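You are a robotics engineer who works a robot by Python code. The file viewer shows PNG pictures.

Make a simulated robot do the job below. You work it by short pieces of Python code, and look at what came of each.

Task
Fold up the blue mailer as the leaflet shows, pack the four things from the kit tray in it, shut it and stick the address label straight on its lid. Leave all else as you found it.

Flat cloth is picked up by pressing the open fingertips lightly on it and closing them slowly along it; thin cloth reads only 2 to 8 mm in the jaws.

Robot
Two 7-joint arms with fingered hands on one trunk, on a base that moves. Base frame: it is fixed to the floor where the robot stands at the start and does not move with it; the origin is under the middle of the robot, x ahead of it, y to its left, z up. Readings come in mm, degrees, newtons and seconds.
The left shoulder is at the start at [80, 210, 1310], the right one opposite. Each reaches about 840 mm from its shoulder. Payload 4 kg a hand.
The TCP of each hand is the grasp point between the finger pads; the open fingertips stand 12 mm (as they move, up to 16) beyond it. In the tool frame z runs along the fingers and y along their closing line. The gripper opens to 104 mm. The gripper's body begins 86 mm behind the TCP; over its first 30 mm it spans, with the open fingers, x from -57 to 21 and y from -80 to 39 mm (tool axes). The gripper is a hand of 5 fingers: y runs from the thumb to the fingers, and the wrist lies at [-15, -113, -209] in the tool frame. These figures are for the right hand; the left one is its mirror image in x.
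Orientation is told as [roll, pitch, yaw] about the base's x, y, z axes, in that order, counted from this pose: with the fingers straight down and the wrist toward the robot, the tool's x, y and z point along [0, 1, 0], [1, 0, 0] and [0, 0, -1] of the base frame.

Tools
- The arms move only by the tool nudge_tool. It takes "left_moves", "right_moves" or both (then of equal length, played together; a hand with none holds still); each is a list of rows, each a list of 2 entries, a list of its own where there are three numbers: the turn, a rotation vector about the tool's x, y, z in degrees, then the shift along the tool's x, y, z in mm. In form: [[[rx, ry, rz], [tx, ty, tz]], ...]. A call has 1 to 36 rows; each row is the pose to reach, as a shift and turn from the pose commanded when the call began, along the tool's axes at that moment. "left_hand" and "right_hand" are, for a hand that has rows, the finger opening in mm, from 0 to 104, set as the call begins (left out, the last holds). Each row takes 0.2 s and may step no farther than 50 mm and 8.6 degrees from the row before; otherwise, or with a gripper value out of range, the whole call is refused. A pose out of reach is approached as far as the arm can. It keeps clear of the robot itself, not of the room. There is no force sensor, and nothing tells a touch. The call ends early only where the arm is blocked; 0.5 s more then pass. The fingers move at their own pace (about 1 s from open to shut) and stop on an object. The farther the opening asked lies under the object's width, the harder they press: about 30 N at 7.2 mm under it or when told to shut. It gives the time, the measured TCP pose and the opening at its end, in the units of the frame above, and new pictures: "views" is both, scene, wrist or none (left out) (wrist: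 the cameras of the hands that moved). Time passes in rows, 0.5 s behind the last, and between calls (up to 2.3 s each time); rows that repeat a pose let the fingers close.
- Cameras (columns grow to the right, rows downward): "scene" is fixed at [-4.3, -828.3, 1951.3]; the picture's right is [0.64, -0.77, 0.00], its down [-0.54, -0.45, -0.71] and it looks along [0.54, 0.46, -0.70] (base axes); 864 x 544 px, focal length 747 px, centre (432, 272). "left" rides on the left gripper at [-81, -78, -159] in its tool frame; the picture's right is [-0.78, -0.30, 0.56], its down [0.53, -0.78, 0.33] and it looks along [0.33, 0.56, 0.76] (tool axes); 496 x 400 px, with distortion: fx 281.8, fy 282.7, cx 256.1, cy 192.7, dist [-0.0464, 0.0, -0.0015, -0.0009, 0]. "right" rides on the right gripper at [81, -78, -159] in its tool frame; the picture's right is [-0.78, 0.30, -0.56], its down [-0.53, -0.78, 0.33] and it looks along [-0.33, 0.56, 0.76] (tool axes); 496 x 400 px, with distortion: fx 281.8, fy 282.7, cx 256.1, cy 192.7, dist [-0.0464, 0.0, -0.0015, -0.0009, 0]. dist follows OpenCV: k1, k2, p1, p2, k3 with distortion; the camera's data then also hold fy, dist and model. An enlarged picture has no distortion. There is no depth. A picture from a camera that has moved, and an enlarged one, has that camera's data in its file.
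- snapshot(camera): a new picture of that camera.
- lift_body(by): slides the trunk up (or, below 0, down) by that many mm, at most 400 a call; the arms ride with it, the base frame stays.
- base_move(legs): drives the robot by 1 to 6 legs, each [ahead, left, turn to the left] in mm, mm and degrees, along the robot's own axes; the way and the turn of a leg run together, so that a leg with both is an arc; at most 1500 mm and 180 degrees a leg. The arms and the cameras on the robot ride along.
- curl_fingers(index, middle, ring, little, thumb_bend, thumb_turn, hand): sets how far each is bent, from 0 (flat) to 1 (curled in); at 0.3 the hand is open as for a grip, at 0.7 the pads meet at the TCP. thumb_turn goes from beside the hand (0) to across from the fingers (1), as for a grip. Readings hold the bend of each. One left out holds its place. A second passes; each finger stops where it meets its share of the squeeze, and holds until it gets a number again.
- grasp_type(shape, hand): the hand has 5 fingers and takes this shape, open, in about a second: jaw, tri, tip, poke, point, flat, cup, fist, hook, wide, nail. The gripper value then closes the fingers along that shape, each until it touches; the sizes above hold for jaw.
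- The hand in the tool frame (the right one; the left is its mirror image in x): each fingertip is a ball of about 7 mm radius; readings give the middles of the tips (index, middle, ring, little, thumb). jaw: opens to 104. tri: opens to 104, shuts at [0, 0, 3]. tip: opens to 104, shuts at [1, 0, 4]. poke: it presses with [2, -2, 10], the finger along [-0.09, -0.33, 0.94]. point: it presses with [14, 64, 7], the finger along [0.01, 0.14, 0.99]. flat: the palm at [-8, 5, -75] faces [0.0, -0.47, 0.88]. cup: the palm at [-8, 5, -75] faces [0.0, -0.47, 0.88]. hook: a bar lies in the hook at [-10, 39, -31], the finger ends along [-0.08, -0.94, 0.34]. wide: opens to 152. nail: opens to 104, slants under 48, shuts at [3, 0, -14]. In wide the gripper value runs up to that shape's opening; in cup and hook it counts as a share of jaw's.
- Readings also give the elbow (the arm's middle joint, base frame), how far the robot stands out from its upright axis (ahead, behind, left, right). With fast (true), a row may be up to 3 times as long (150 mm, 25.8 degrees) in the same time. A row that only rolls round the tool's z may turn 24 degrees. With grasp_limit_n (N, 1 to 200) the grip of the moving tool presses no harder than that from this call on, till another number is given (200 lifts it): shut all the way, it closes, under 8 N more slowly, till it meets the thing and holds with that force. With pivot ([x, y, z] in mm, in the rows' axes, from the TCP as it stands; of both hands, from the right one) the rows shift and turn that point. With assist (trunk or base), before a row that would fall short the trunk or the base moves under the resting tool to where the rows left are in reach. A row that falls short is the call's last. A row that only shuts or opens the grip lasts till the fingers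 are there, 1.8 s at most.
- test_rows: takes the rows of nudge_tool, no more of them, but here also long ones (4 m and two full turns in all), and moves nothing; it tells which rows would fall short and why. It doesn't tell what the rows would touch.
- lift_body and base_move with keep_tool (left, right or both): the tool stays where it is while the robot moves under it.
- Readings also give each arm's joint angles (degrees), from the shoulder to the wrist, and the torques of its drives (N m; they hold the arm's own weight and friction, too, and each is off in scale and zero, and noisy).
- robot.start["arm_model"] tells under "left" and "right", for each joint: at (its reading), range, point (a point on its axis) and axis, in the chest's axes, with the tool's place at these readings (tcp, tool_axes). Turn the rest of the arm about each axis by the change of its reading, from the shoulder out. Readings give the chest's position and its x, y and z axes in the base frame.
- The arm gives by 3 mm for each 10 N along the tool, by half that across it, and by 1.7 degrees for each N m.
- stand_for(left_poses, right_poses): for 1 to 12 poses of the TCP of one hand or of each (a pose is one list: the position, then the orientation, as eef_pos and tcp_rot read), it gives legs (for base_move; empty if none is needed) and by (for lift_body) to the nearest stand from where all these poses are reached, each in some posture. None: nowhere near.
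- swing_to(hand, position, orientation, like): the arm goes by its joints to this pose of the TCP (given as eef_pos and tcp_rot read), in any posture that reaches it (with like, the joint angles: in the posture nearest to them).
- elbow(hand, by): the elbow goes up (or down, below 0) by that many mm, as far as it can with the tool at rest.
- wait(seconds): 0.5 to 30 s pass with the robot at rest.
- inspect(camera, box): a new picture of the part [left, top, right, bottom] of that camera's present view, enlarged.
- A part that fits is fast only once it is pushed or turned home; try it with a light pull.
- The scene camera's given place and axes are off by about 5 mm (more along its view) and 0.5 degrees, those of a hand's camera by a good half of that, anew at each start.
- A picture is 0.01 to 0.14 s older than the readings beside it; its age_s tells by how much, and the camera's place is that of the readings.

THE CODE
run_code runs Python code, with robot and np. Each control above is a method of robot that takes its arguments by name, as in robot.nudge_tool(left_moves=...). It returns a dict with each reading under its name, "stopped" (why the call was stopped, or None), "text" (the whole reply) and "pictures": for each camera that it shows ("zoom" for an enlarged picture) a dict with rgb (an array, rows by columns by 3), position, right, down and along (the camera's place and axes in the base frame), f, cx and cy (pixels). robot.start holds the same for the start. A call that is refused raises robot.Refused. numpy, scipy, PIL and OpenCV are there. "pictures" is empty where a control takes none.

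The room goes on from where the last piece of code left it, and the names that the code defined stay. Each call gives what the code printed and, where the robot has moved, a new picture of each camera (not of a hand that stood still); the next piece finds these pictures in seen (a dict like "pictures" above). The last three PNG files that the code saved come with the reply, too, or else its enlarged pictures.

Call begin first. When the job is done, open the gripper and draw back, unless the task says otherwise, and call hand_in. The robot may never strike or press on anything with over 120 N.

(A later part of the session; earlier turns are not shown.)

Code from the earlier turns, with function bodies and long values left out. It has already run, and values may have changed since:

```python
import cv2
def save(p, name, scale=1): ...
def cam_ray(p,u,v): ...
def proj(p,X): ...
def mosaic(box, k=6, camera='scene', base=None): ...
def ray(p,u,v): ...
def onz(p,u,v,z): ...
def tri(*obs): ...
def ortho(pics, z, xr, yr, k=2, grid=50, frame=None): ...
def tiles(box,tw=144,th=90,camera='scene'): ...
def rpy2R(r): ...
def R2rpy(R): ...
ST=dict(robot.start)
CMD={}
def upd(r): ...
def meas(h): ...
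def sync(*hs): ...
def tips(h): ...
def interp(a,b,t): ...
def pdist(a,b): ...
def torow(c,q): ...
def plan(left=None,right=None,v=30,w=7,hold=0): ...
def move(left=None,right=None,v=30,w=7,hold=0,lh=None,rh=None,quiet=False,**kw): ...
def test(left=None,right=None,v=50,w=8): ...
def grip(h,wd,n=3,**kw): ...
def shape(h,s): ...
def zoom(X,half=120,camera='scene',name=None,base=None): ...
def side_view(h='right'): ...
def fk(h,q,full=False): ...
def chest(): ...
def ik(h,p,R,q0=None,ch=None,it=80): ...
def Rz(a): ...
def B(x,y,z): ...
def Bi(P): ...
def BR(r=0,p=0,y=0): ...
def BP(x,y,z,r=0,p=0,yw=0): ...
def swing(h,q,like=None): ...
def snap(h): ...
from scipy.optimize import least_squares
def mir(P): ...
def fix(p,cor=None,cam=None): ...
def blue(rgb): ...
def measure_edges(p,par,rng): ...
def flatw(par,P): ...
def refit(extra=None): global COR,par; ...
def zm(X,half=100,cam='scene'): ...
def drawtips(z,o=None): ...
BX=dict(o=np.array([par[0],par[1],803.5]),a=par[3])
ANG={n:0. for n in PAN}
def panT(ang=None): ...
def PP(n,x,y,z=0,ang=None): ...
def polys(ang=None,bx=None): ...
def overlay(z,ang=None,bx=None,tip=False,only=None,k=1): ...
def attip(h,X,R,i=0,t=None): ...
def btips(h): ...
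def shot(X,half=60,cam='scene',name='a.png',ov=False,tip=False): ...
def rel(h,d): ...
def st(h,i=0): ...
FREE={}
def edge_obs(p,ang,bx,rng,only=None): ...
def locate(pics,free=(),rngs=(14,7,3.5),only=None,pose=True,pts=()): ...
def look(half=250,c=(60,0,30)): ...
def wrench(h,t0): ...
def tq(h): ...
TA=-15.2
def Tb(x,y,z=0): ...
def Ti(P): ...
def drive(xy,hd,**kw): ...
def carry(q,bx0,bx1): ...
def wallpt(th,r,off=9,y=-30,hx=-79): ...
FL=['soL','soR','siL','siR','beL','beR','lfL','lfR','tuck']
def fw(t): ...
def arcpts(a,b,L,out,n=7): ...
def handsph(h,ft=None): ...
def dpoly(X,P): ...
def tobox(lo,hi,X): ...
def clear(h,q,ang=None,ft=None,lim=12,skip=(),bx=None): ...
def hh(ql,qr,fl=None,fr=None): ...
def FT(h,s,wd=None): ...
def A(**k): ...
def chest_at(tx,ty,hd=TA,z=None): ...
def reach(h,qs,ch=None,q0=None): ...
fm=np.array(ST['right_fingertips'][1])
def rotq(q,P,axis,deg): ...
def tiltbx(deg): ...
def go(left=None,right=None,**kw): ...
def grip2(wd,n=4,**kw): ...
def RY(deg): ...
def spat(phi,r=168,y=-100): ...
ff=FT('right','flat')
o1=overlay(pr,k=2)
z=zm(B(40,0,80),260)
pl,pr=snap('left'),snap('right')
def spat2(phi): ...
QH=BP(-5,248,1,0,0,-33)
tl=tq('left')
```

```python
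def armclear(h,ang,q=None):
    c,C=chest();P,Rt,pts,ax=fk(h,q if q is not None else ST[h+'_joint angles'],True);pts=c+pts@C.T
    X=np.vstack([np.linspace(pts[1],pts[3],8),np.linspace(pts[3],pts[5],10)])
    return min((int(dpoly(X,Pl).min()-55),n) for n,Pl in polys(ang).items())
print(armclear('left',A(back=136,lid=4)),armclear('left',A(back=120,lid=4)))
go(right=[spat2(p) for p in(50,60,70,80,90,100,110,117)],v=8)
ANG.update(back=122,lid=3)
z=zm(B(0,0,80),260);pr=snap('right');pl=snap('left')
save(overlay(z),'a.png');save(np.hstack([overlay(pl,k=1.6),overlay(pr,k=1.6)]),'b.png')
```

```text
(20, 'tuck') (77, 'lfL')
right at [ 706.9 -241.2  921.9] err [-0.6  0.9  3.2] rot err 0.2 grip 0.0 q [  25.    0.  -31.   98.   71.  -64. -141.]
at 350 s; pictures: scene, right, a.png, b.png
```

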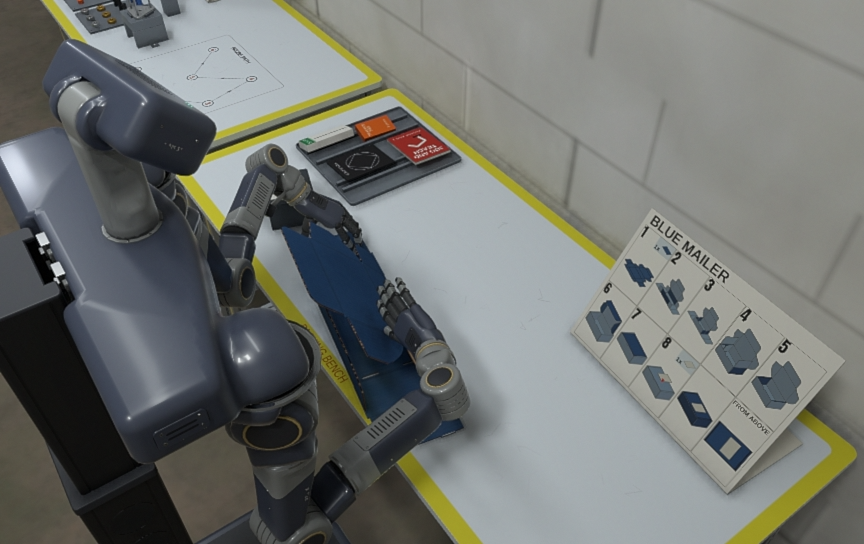

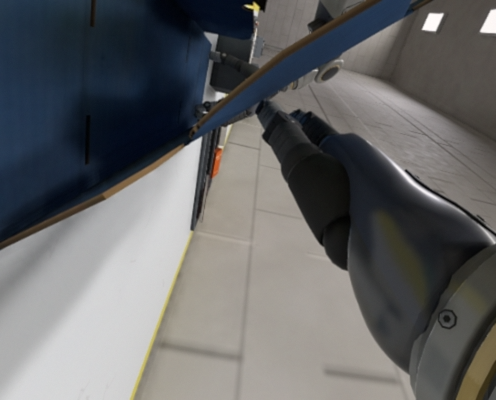

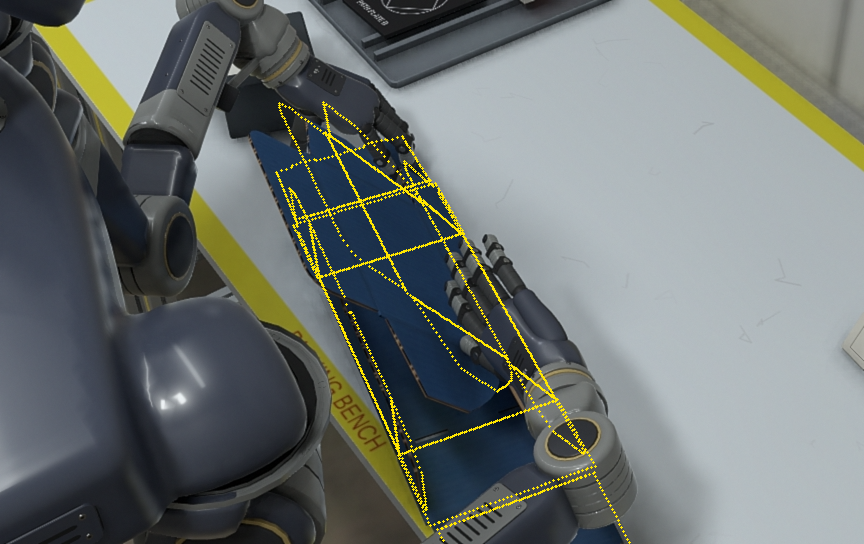

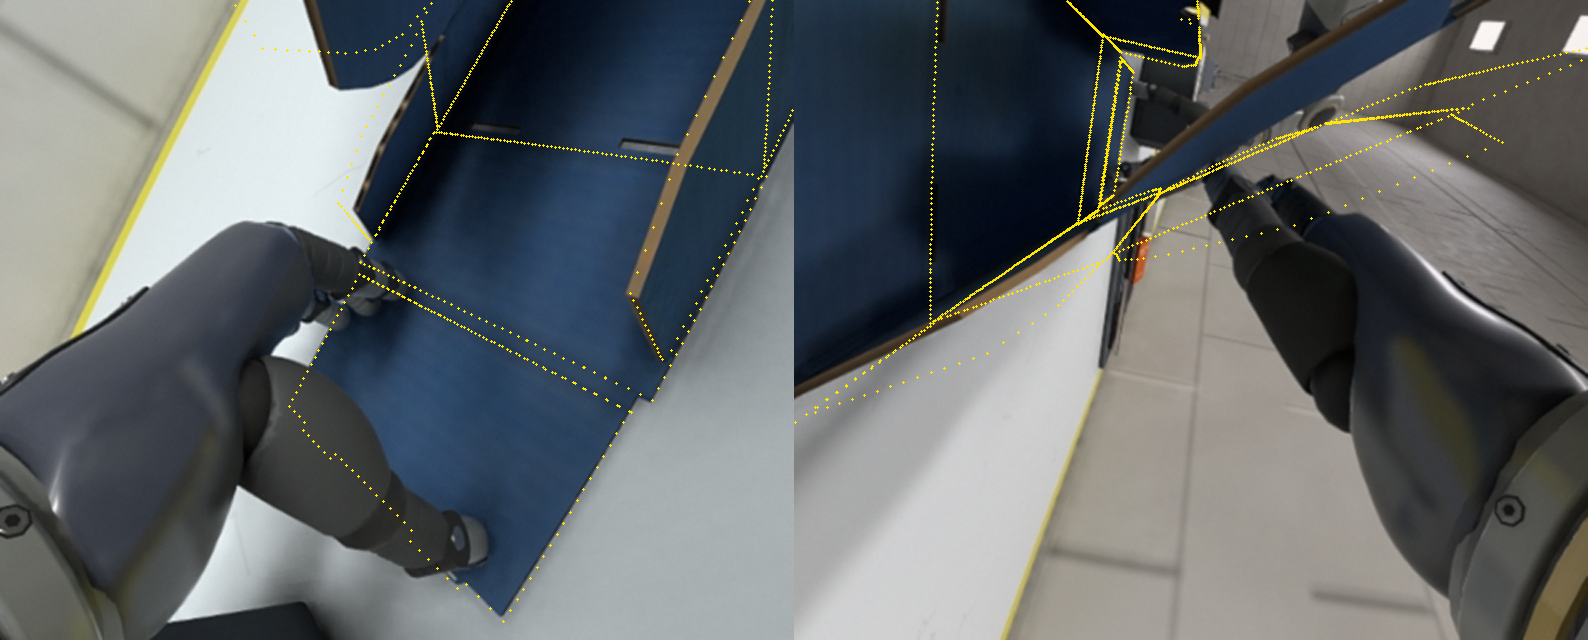

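```python
locate([pl],only=['siL','soL','beL','lfL'],pose=False,free=['back','lid','lfR','tuck','lfL'],pts=[(pr,'beR',5,186,143),(z,'lfR',4,422,401),(z,'lfR',5,385,320),(pl,'lfL',4,338/1.6,88/1.6),(z,'tuck',2,252,132)],rngs=(10,5,3))
save(overlay(z),'a.png');save(np.hstack([overlay(pl,k=1.6),overlay(pr,k=1.6)]),'b.png')
```

```text
n [15] med 0.36 box [691.5 -90.2 803.5] -26.5 moved [0. 0.] -0.0 {'back': np.float64(128.3), 'lid': np.float64(-10.2), 'lfR': np.float64(64.7), 'tuck': np.float64(41.7), 'lfL': np.float64(14.7)}
at 350 s; pictures: a.png, b.png
```

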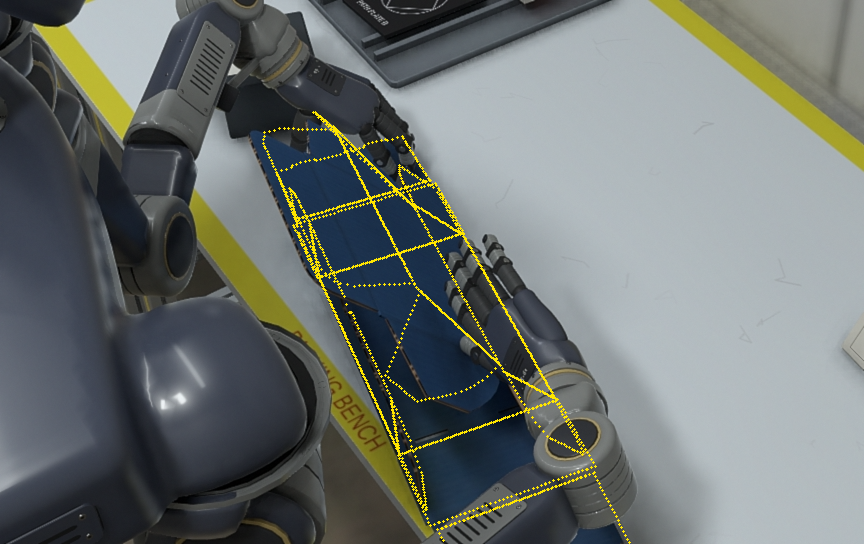

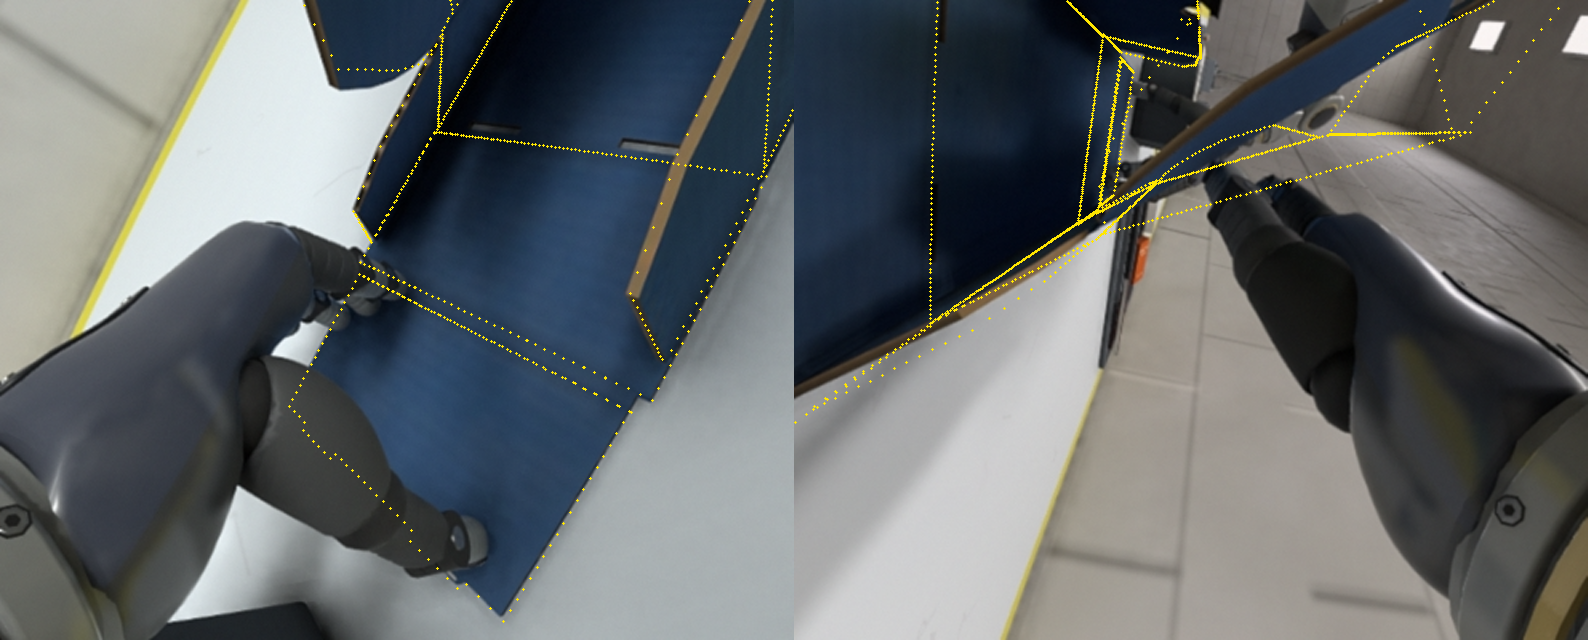

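```python
go(right=[spat2(p) for p in(105,90,75,62)],v=12,quiet=True)
ANG.update(back=84,lid=0,lfR=0,tuck=0,lfL=0)
z=zm(B(40,0,110),260);pl,pr=snap('left'),snap('right');locate([z,pl,pr],only=FL,free=['back','lid','lfR','tuck'],rngs=(20,10,5,3))
save(overlay(z),'a.png');save(np.hstack([overlay(pl,k=1.6),overlay(pr,k=1.6)]),'b.png')
```

```text
n [8, 19, 10] med 0.54 box [690.2 -90.2 803.5] -27.0 moved [-1.1 -0.5] -0.4 {'back': np.float64(97.4), 'lid': np.float64(-16.2), 'lfR': np.float64(0.0), 'tuck': np.float64(0.0)}
at 357 s; pictures: scene, right, a.png, b.png
```

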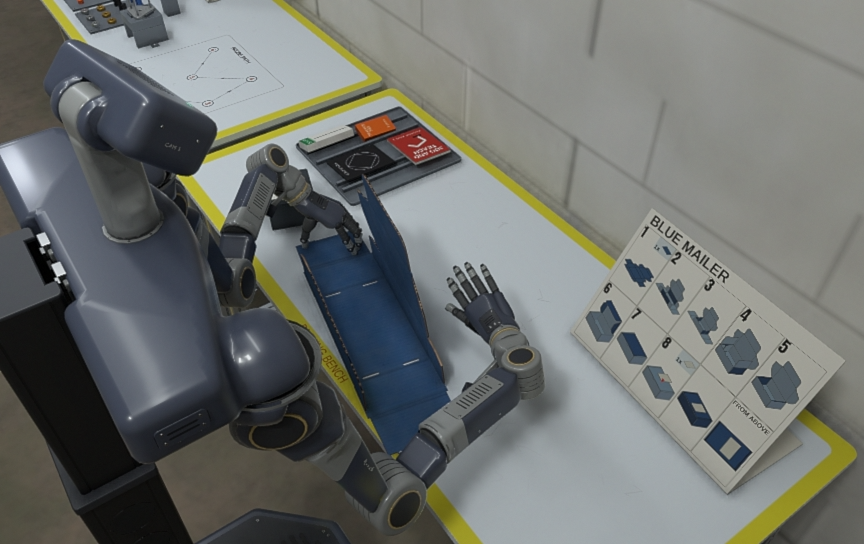

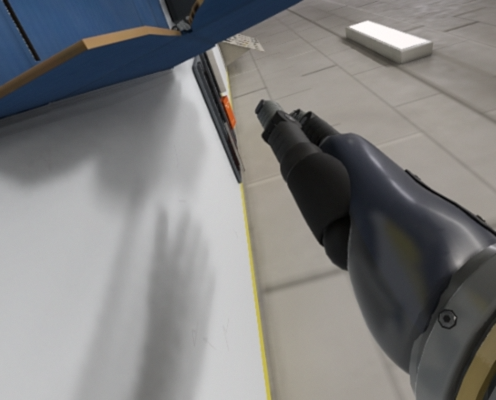

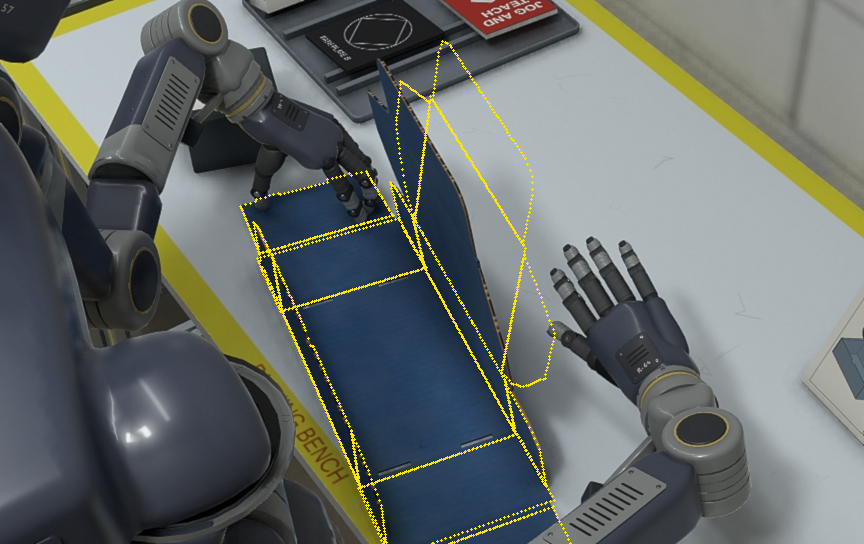

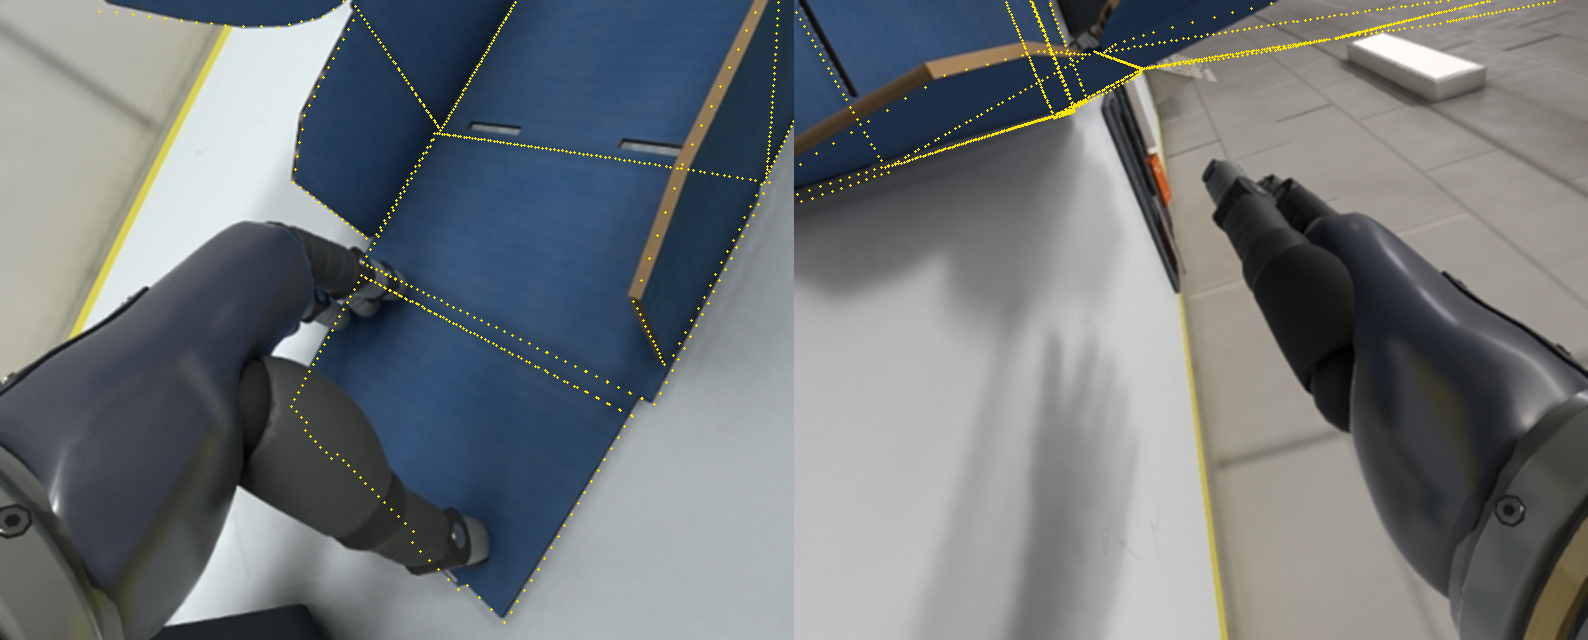

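```python
ANG.update(back=97,lid=1,lfR=0,tuck=0,lfL=0)
go(right=attip('right',B(200,-190,150),BR(0,-25,70),t=fm),quiet=True)
z=zm(B(40,0,110),260);pl,pr=snap('left'),snap('right');locate([z,pl,pr],free=['back','lid','lfR','tuck','front'],rngs=(8,5,3))
save(overlay(z),'a.png');save(np.hstack([overlay(pl,k=1.6),overlay(pr,k=1.6)]),'b.png')
```

```text
n [17, 19, 7] med 0.17 box [690.2 -90.1 803.5] -27.1 moved [-0.  0.] -0.1 {'back': np.float64(97.7), 'lid': np.float64(0.5), 'lfR': np.float64(-0.0), 'tuck': np.float64(-17.3), 'front': np.float64(89.0)}
at 361 s; pictures: scene, right, a.png, b.png
```

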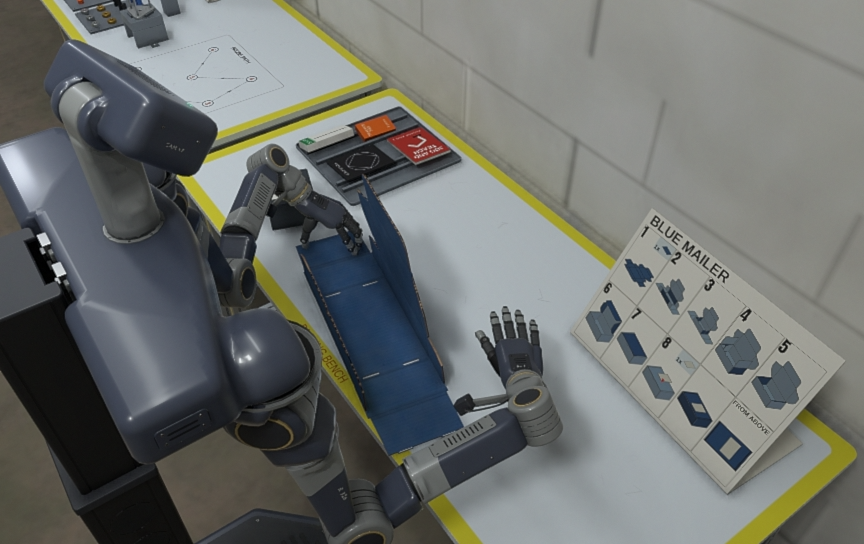

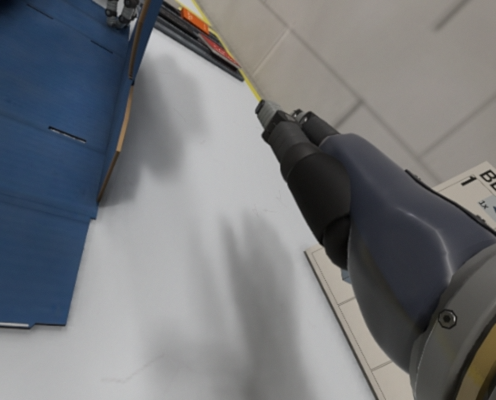

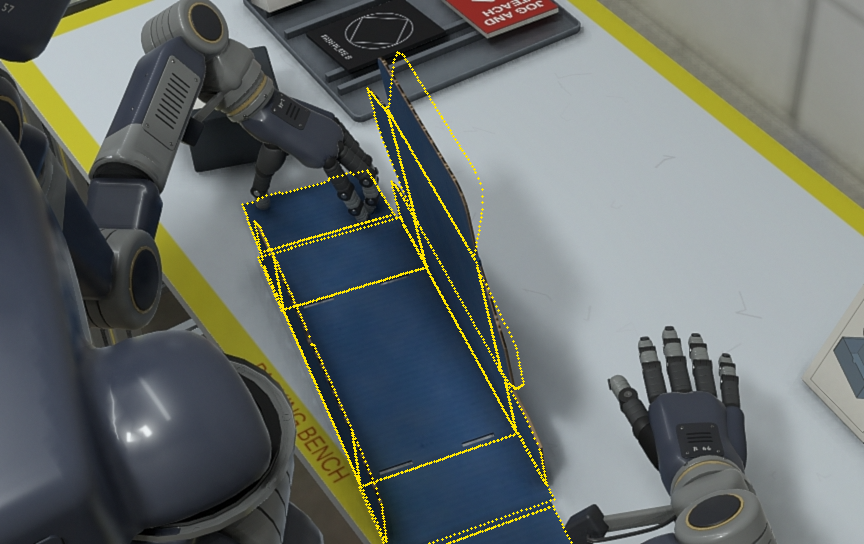

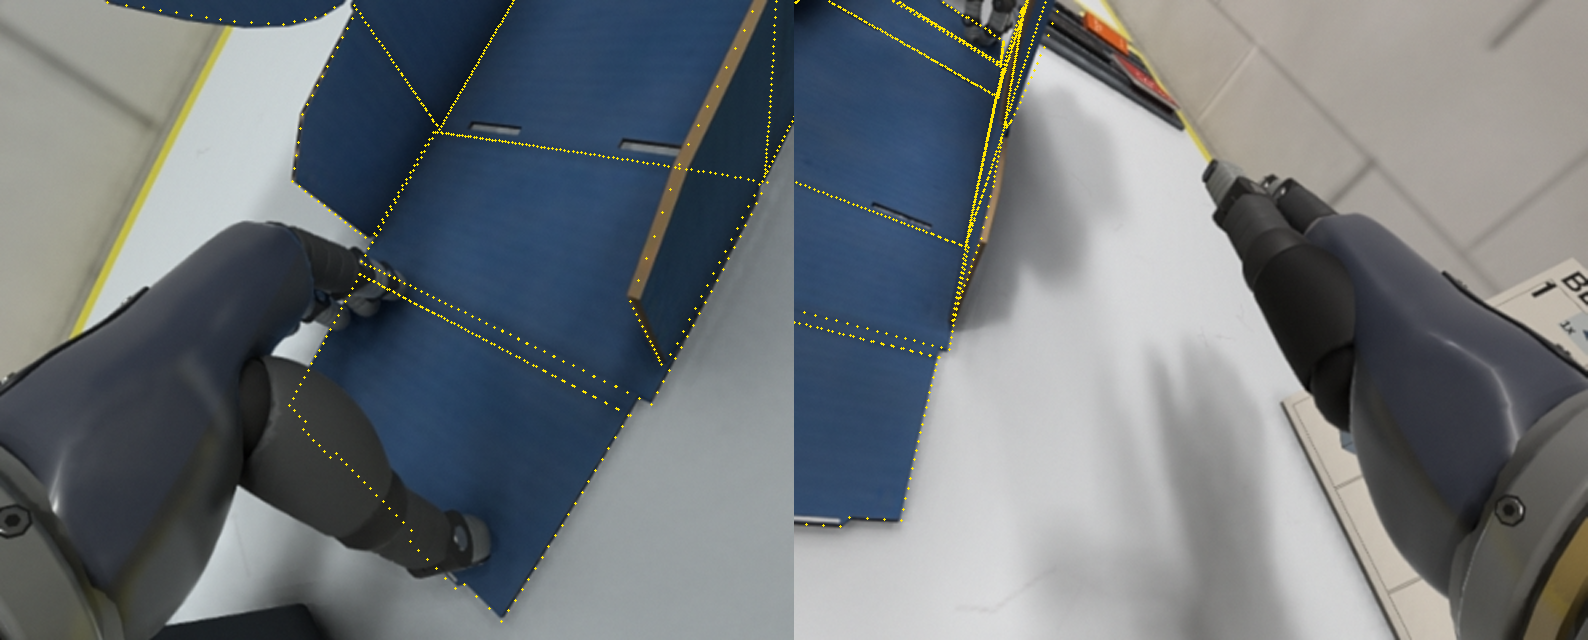

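```python
ANG.update(tuck=0,lid=0)
go(right=[attip('right',B(120,-300,200),BR(0,-15,50),t=fm)],quiet=True)
shape('right','point');fp=FT('right','point')
def bk(th,r=70,y=-40):
    c,s=np.cos(np.radians(th)),np.sin(np.radians(th));return attip('right',B(79+r*c-8*s,y,r*s+8*c),BR(0,-12,5),t=fp[0])
up=attip('right',B(20,-40,190),BR(0,-12,5),t=fp[0])
print(clear('right',bk(105),ft=fp,lim=25),clear('right',up,ft=fp,lim=25),clear('right',bk(50),A(back=50),fp,lim=25))
go(right=[attip('right',B(0,-260,190),BR(0,-12,5),t=fp[0]),up,bk(112)],quiet=True)
def backpush(th):
    go(right=[bk(t) for t in list(np.arange(100,th,-10))+[th]],v=7,quiet=True)
    pl=snap('left');ANG['back']=th;locate([pl],only=['beL','lfL'],free=['back'],pose=False)
    go(right=[bk(t) for t in list(np.arange(th+10,110,12))+[112]],v=10,quiet=True)
    pl=snap('left');ANG['back']=93;locate([pl],only=['beL','lfL'],free=['back'],pose=False);save(overlay(pl,k=1.6),'a.png')
backpush(58)
```

```text
{'back': ('i', 8), 'lid': ('i', 8)} {'lid': ('i', 24)} {'back': ('iT', 0), 'lid': ('iT', 8)}
right hand would fall short: row 1, 2, 3 (row 1: the arm would meet the robot's body; short by 79.0 mm and 25.0 degrees; another posture of the arm reaches the last pose; with assist the robot looks for a place from which the rows are in reach)
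right fingertips at the last pose, as now bent (base frame): [[713.0, -144.0, 868.0], [629.0, -136.0, 907.0], [621.0, -149.0, 912.0], [616.0, -160.0, 915.0], [682.0, -128.0, 887.0]]
Traceback (most recent call last):
  File "code58", line 9, in <module>
    go(right=[attip('right',B(0,-260,190),BR(0,-12,5),t=fp[0]),up,bk(112)],quiet=True)
    ~~^^^^^^^^^^^^^^^^^^^^^^^^^^^^^^^^^^^^^^^^^^^^^^^^^^^^^^^^^^^^^^^^^^^^^^^^^^^^^^^^
  File "code43", line 4, in go
    if not t.startswith('every row is in reach'): print(t[:700]);raise RuntimeError('not in reach')
                                                                 ^^^^^^^^^^^^^^^^^^^^^^^^^^^^^^^^^^
RuntimeError: not in reach
at 367 s; pictures: scene, right
```

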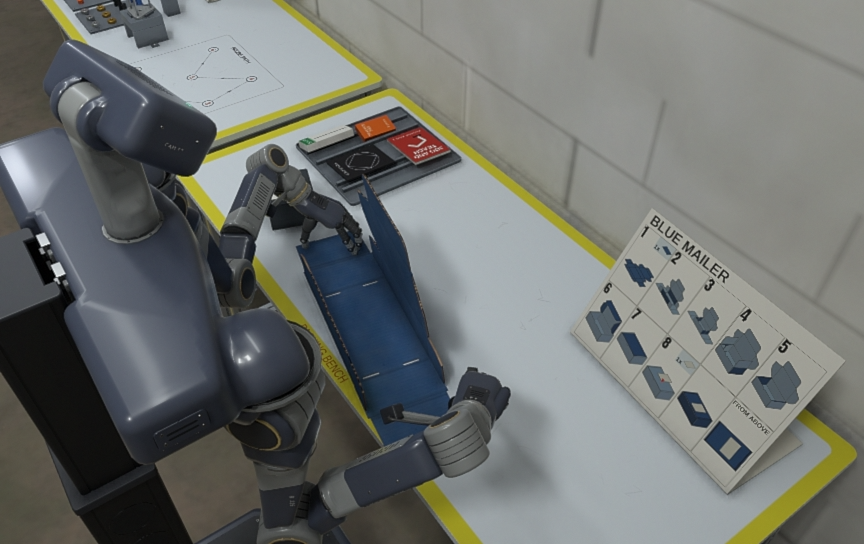

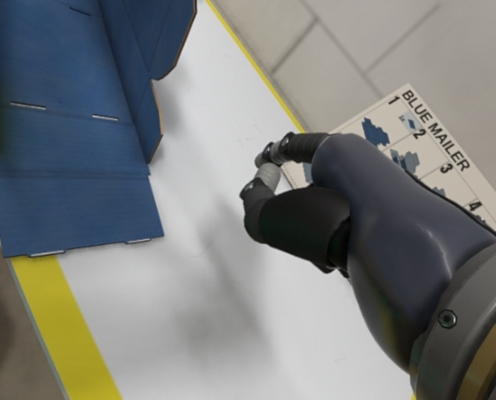

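```python
go(left=[rel('left',[0,0,30]),BP(-40,260,160,0,0,-20)],right=[BP(20,-360,190,0,0,40)],quiet=True)
drive(Tb(-390,-40),TA)
shape('left','tri');shape('right','tri');grip2(50,3)
go(left=BP(-110,170,150,-14),right=BP(-110,-230,150,14),quiet=True)
go(left=BP(-80,100,130,-14),right=BP(-80,-100,130,14),quiet=True)
z=zm(B(40,0,110),260);pl,pr=snap('left'),snap('right');locate([z,pl,pr],only=['siL','siR','soL','soR'],rngs=(8,5,3))
save(np.hstack([overlay(pl,k=1.6),overlay(pr,k=1.6)]),'b.png')
go(left=BP(-80,100,58,-14),right=BP(-80,-100,58,14),v=15)
grip2(0,5,grasp_limit_n=10)
b0=dict(BX);b1=dict(o=Tb(150,-85,1),a=TA-2)
bs=[dict(o=b0['o']+(b1['o']-b0['o'])*t,a=b0['a']+(b1['a']-b0['a'])*t) for t in(.33,.66,1)]
ql,qr=CMD['left'],CMD['right']
go(left=[carry(ql,b0,b) for b in bs],right=[carry(qr,b0,b) for b in bs],v=6,w=2)
BX.update(b1)
grip2(50,3,grasp_limit_n=200)
move(left=rel('left',[0,0,70]),right=rel('right',[0,0,70]),quiet=True)
go(left=BP(-90,200,170,0,0,-15),right=BP(-90,-260,170,0,0,15),quiet=True)
drive(B(-540,0,0),BX['a'])
z=zm(B(40,0,110),260);pl,pr=snap('left'),snap('right');locate([z,pl,pr],free=['back','front'],rngs=(8,5,3));save(overlay(z),'a.png')
```

```text
robot [173.1, 0.6, -14.5] [-389.3  -43. ]
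n [12, 4, 4] med 0.24 box [690.  -89.7 803.5] -27.2 moved [-0.4  0.3] -0.1 {}
left at [664.   34.1 862.5] err [-0.5 -1.7  1. ] rot err 0.2 grip 50.0 q [  3.   6.   4. 104.  22. -78. -13.]
right at [ 574.6 -142.   863.2] err [1.5 0.1 1.7] rot err 0.1 grip 49.8 q [ 18.   0. -50. 110. -17. -75.  48.]
left at [636.8 -64.8 861.7] err [ 1.2 -2.6  0.2] rot err 0.4 grip 0.0 q [-11.   5.  -7. 105.   2. -71.  20.]
right at [ 576.  -252.5  862.2] err [-0.5  0.7  0.7] rot err 0.5 grip 0.1 q [ 31.   0. -33. 110.   9. -72.  10.]
robot [164.3, -21.7, -17.5] [-391.9  -66.8]
n [35, 21, 33] med 0.39 box [ 680.2 -181.9  803.5] -18.1 moved [-2.  -1.2] -0.9 {'back': np.float64(93.8), 'front': np.float64(69.5)}
at 398 s; pictures: scene, right, left, b.png, a.png
```

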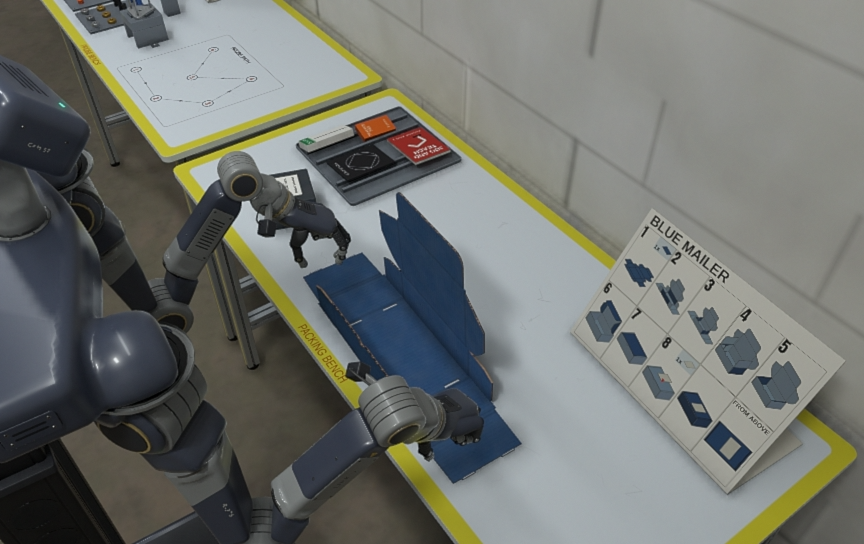

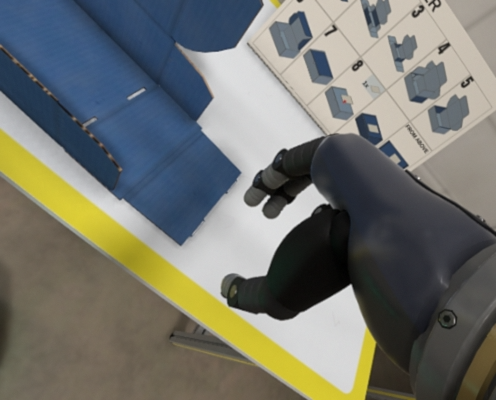

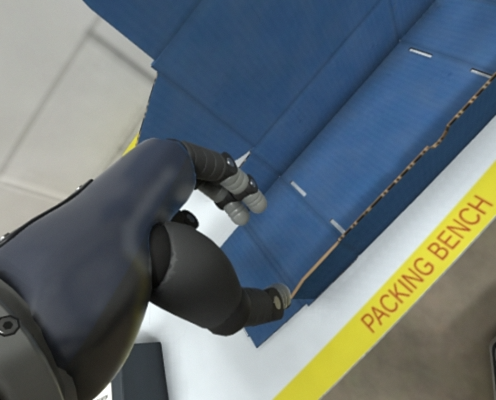

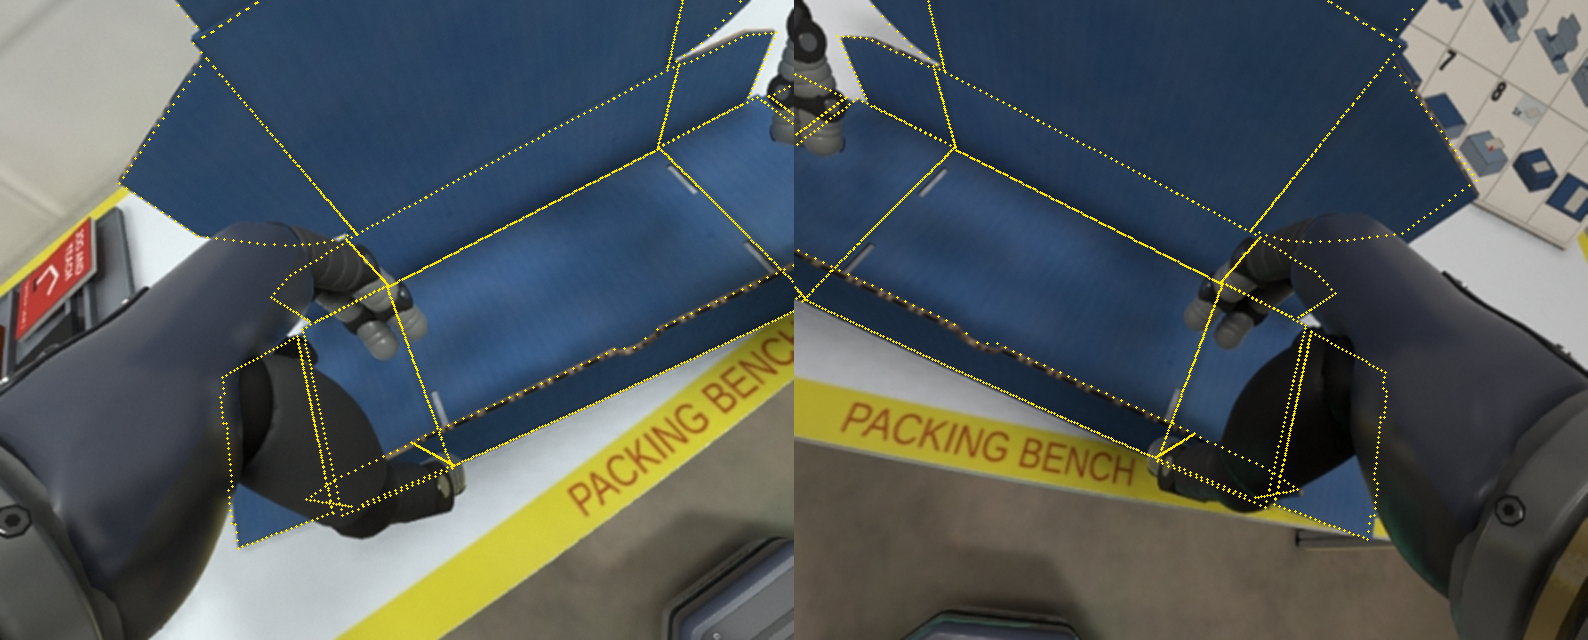

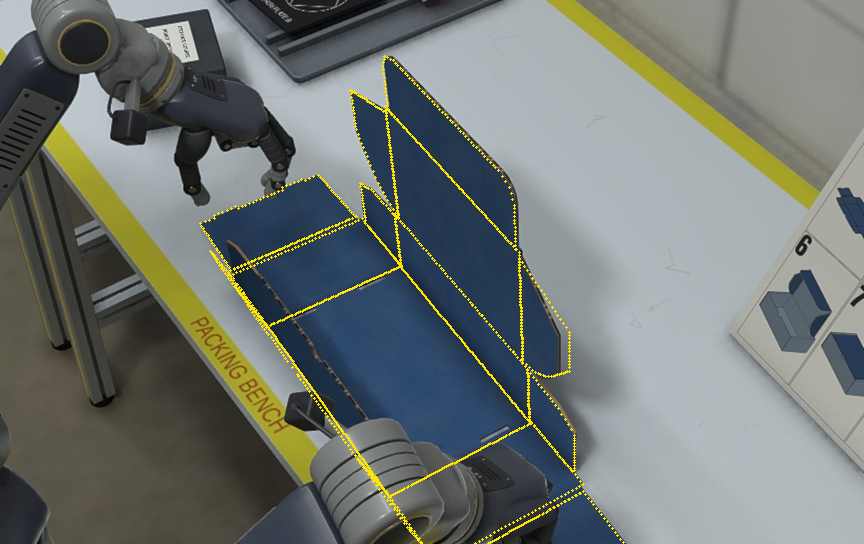

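```python
CUT={n:list(es) for n,es in FREE.items()}
for n in('siL','siR'): CUT[n]=[(i,i+1) for i in range(11)]
CUT['front']=[(1,2),(2,3),(3,4),(4,5)]
for n in('feL','feR','beL','beR'): CUT[n]=[(i,i+1) for i in range(1,5)]
def tanpix(p,maxn=500):
    f=cv2.GaussianBlur(p['rgb'].astype(np.float32),(0,0),.6);R,G,Bc=f[...,0],f[...,1],f[...,2]
    bl=(blue(p['rgb'])>.2).astype(np.uint8)
    yel=((G>Bc*1.9)&(G>R*.85)&(G>90)).astype(np.uint8)
    m=(R>Bc*1.22+3)&(R>G*1.13)&(R<G*1.6)&(cv2.dilate(bl,np.ones((9,9)))>0)&(cv2.dilate(yel,np.ones((7,7)))==0)
    v,u=np.nonzero(m);P=np.c_[u,v].astype(float)
    return P[np.random.RandomState(0).permutation(len(P))[:maxn]]
def segd(q,PL,U,names):
    Aa=[];Bb=[]
    for n in names:
        for i,j in CUT[n]:
            a,b=PL[n][i],PL[n][j];k=max(1,int(np.linalg.norm(b-a)/40));X=np.linspace(a,b,k+1);Aa+=list(X[:-1]);Bb+=list(X[1:])
    Aa=np.array(Aa);Bb=np.array(Bb);Dm=(Aa+Bb)/2-q['position'];dep=Dm@q['along'];ok=(dep>30)&(dep>.5*np.linalg.norm(Dm,axis=1))
    if not ok.any(): return np.full(len(U),99.)
    a=proj(q,Aa[ok]);b=proj(q,Bb[ok]);d=b-a
    t=np.clip(((U[:,None]-a)*d).sum(-1)/(d*d).sum(-1).clip(1e-9),0,1)
    D=np.linalg.norm(U[:,None]-(a+t[...,None]*d),axis=2);k=D.argmin(1)
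    return D[np.arange(len(U)),k]*dep[ok][k]/q['f']
def fit(pics,free=(),rngs=(10,5,3),pose=True,sil=None,pts=(),names=None,say=True):
    free=list(free);names=names or list(CUT)
    def unpack(x):
        a=dict(ANG);a.update(dict(zip(free,x[3:])));return a,dict(o=np.array([x[0],x[1],BX['o'][2]]),a=x[2])
    x=np.r_[BX['o'][:2],BX['a'],[ANG[n] for n in free]];x0=x.copy();Q=[fix(p) for p in pics];TU=[tanpix(p,300) for p in pics]
    for rng in rngs:
        O=[edge_obs(p,*unpack(x),rng,sil) for p in pics];PL=polys(*unpack(x))
        UU=[U[segd(q,PL,U,names)<rng] if len(U) else U for q,U in zip(Q,TU)]
        def res(x):
            PL=polys(*unpack(x));r=[]
            for q,ob,U in zip(Q,O,UU):
                if ob:
                    uv=proj(q,[PL[o[0]][o[1]]*(1-o[3])+PL[o[0]][o[2]]*o[3] for o in ob]);r+=[((uv[k]-o[4])@o[5])/o[6] for k,o in enumerate(ob)]
                if len(U): r+=list(.5*segd(q,PL,U,names))
            for p,n,i,u,v in pts:
                q=fix(p);r+=list(3*(proj(q,PL[n][i])[0]-[u,v])*((PL[n][i]-q['position'])@q['along'])/q['f'])
            return np.r_[r,(x-x0)[:3]*(.02 if pose else 100),(x-x0)[3:]*.03]
        s=least_squares(res,x,loss='soft_l1',f_scale=.7,max_nfev=15);x=s.x
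    a,b=unpack(x);ANG.update({k:float(v) for k,v in a.items()});d=Bi(b['o']);da=b['a']-BX['a'];BX.update(b)
    if say: print('sil',[len(o) for o in O],'tan',[len(u) for u in UU],'med %.2f'%np.median(abs(s.fun)),'moved',d[:2],'%.1f'%da,{n:round(ANG[n],1) for n in free})
def views(half=230,c=(20,0,90)): return [zm(B(*c),half),snap('left'),snap('right')]
def show(V,name='a.png',**kw):
    z,pl,pr=V;w=np.vstack([overlay(pl,**kw),overlay(pr,**kw)]);o=overlay(z,k=800/544,**kw)[:800]
    save(np.hstack([o[:,130:-130],w]),name)
ANG['front']=87
V=views();fit(V,['front','back','lid','tuck','lfL','lfR'],sil=FL);show(V)
```

```text
sil [54, 21, 28] tan [300, 63, 22] med 0.22 moved [ 0.2 -0.1] 0.1 {'front': 88.1, 'back': 92.5, 'lid': 0.9, 'tuck': 0.6, 'lfL': 2.5, 'lfR': 9.7}
at 398 s; pictures: a.png
```

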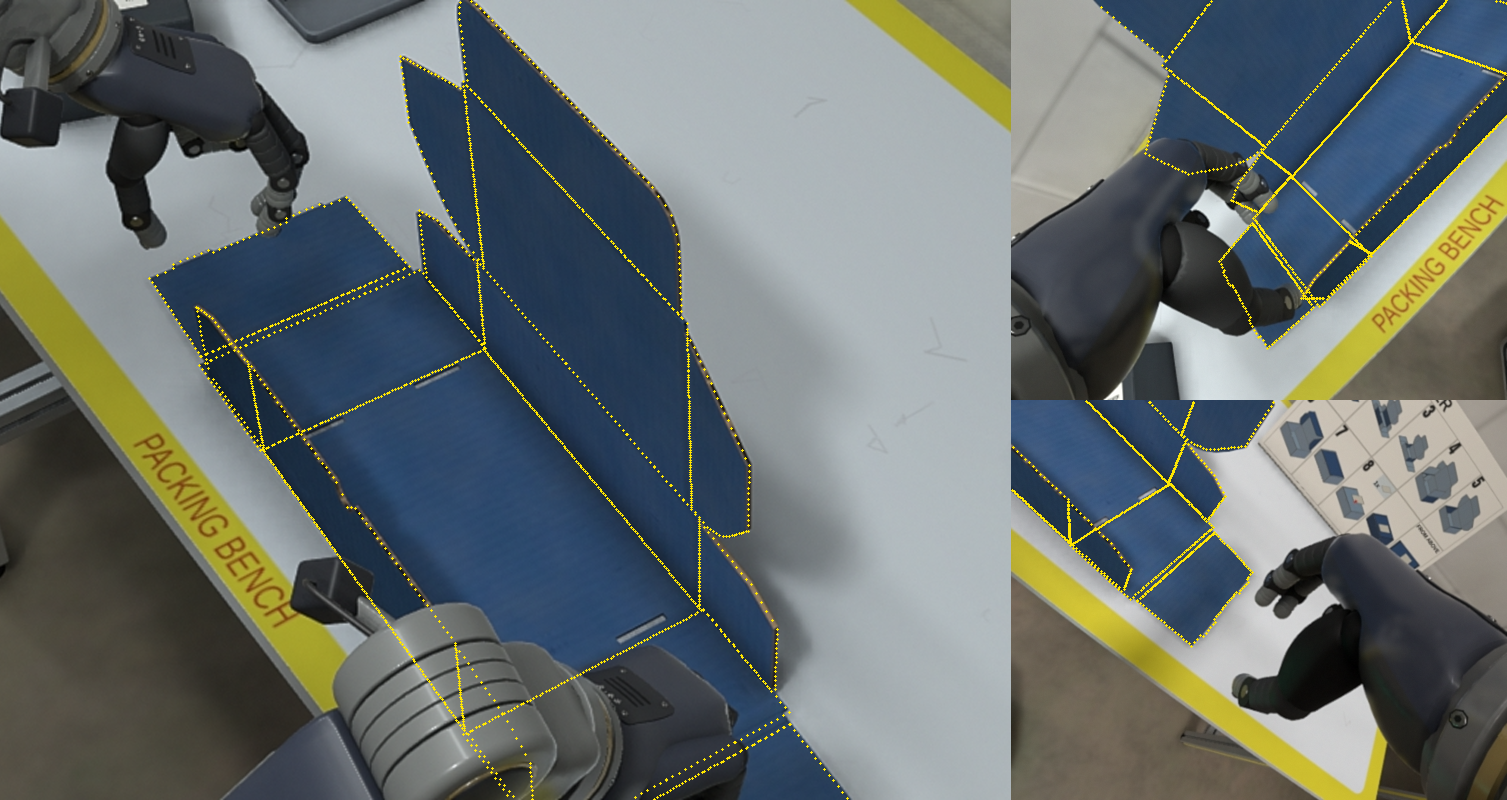

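```python
shape('left','poke');shape('right','point')
def hold_q(h,x,y,z,yw=90):
    s=1 if h=='left' else -1
    return attip(h,B(x,y,z),BR(0,0,-s*yw),t=FT(h,'poke')[0])
def press(h,x,y,yw=90,zc=1.5,top=120):
    go(**{h:[hold_q(h,x,y,top,yw),hold_q(h,x,y,18,yw)]},v=25,quiet=True);t0=tq(h)
    go(**{h:hold_q(h,x,y,zc,yw)},v=5,quiet=True);print(h,'press',wrench(h,t0),btips(h)[0])
def bk(th,r=70,y=-70):
    c,s=np.cos(np.radians(th)),np.sin(np.radians(th));return attip('right',B(79+r*c-8*s,y,r*s+8*c),BR(0,-12,15),t=fp[0])
QH=hold_q('left',-15,55,7)
print(clear('left',QH,ft=FT('left','poke'),lim=25),hh(QH,bk(112),FT('left','poke'),fp),clear('right',bk(112),ft=fp,lim=20))
press('left',-15,55)
go(right=[attip('right',B(10,-90,150),BR(0,-12,15),t=fp[0]),bk(110)],quiet=True)
def backpush(th):
    go(right=[bk(t) for t in list(np.arange(100,th,-10))+[th]],v=7,quiet=True)
    ANG['back']=th;V=views();fit(V,['back','lid'],sil=FL)
    go(right=[bk(t) for t in list(np.arange(th+10,110,12))+[110]],v=10,quiet=True)
    ANG['back']=88;V=views();fit(V,['back','lid'],sil=FL);show(V)
backpush(68)
```

```text
{'floor': ('iT', -1), 'lfL': ('wrist', 13), 'table': ('iT', 1)} ('m', 'tT', 73) {}
left press [-2.7 -1.8 13.4] [-17.6  56.4   7.4]
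sil [49, 18, 9] tan [176, 300, 300] med 0.27 moved [1.  0.3] 0.0 {'back': 71.1, 'lid': -0.9}
sil [50, 17, 6] tan [267, 300, 295] med 0.30 moved [-0.2  0.2] -0.0 {'back': 79.9, 'lid': -0.1}
at 414 s; pictures: scene, right, left, a.png
```

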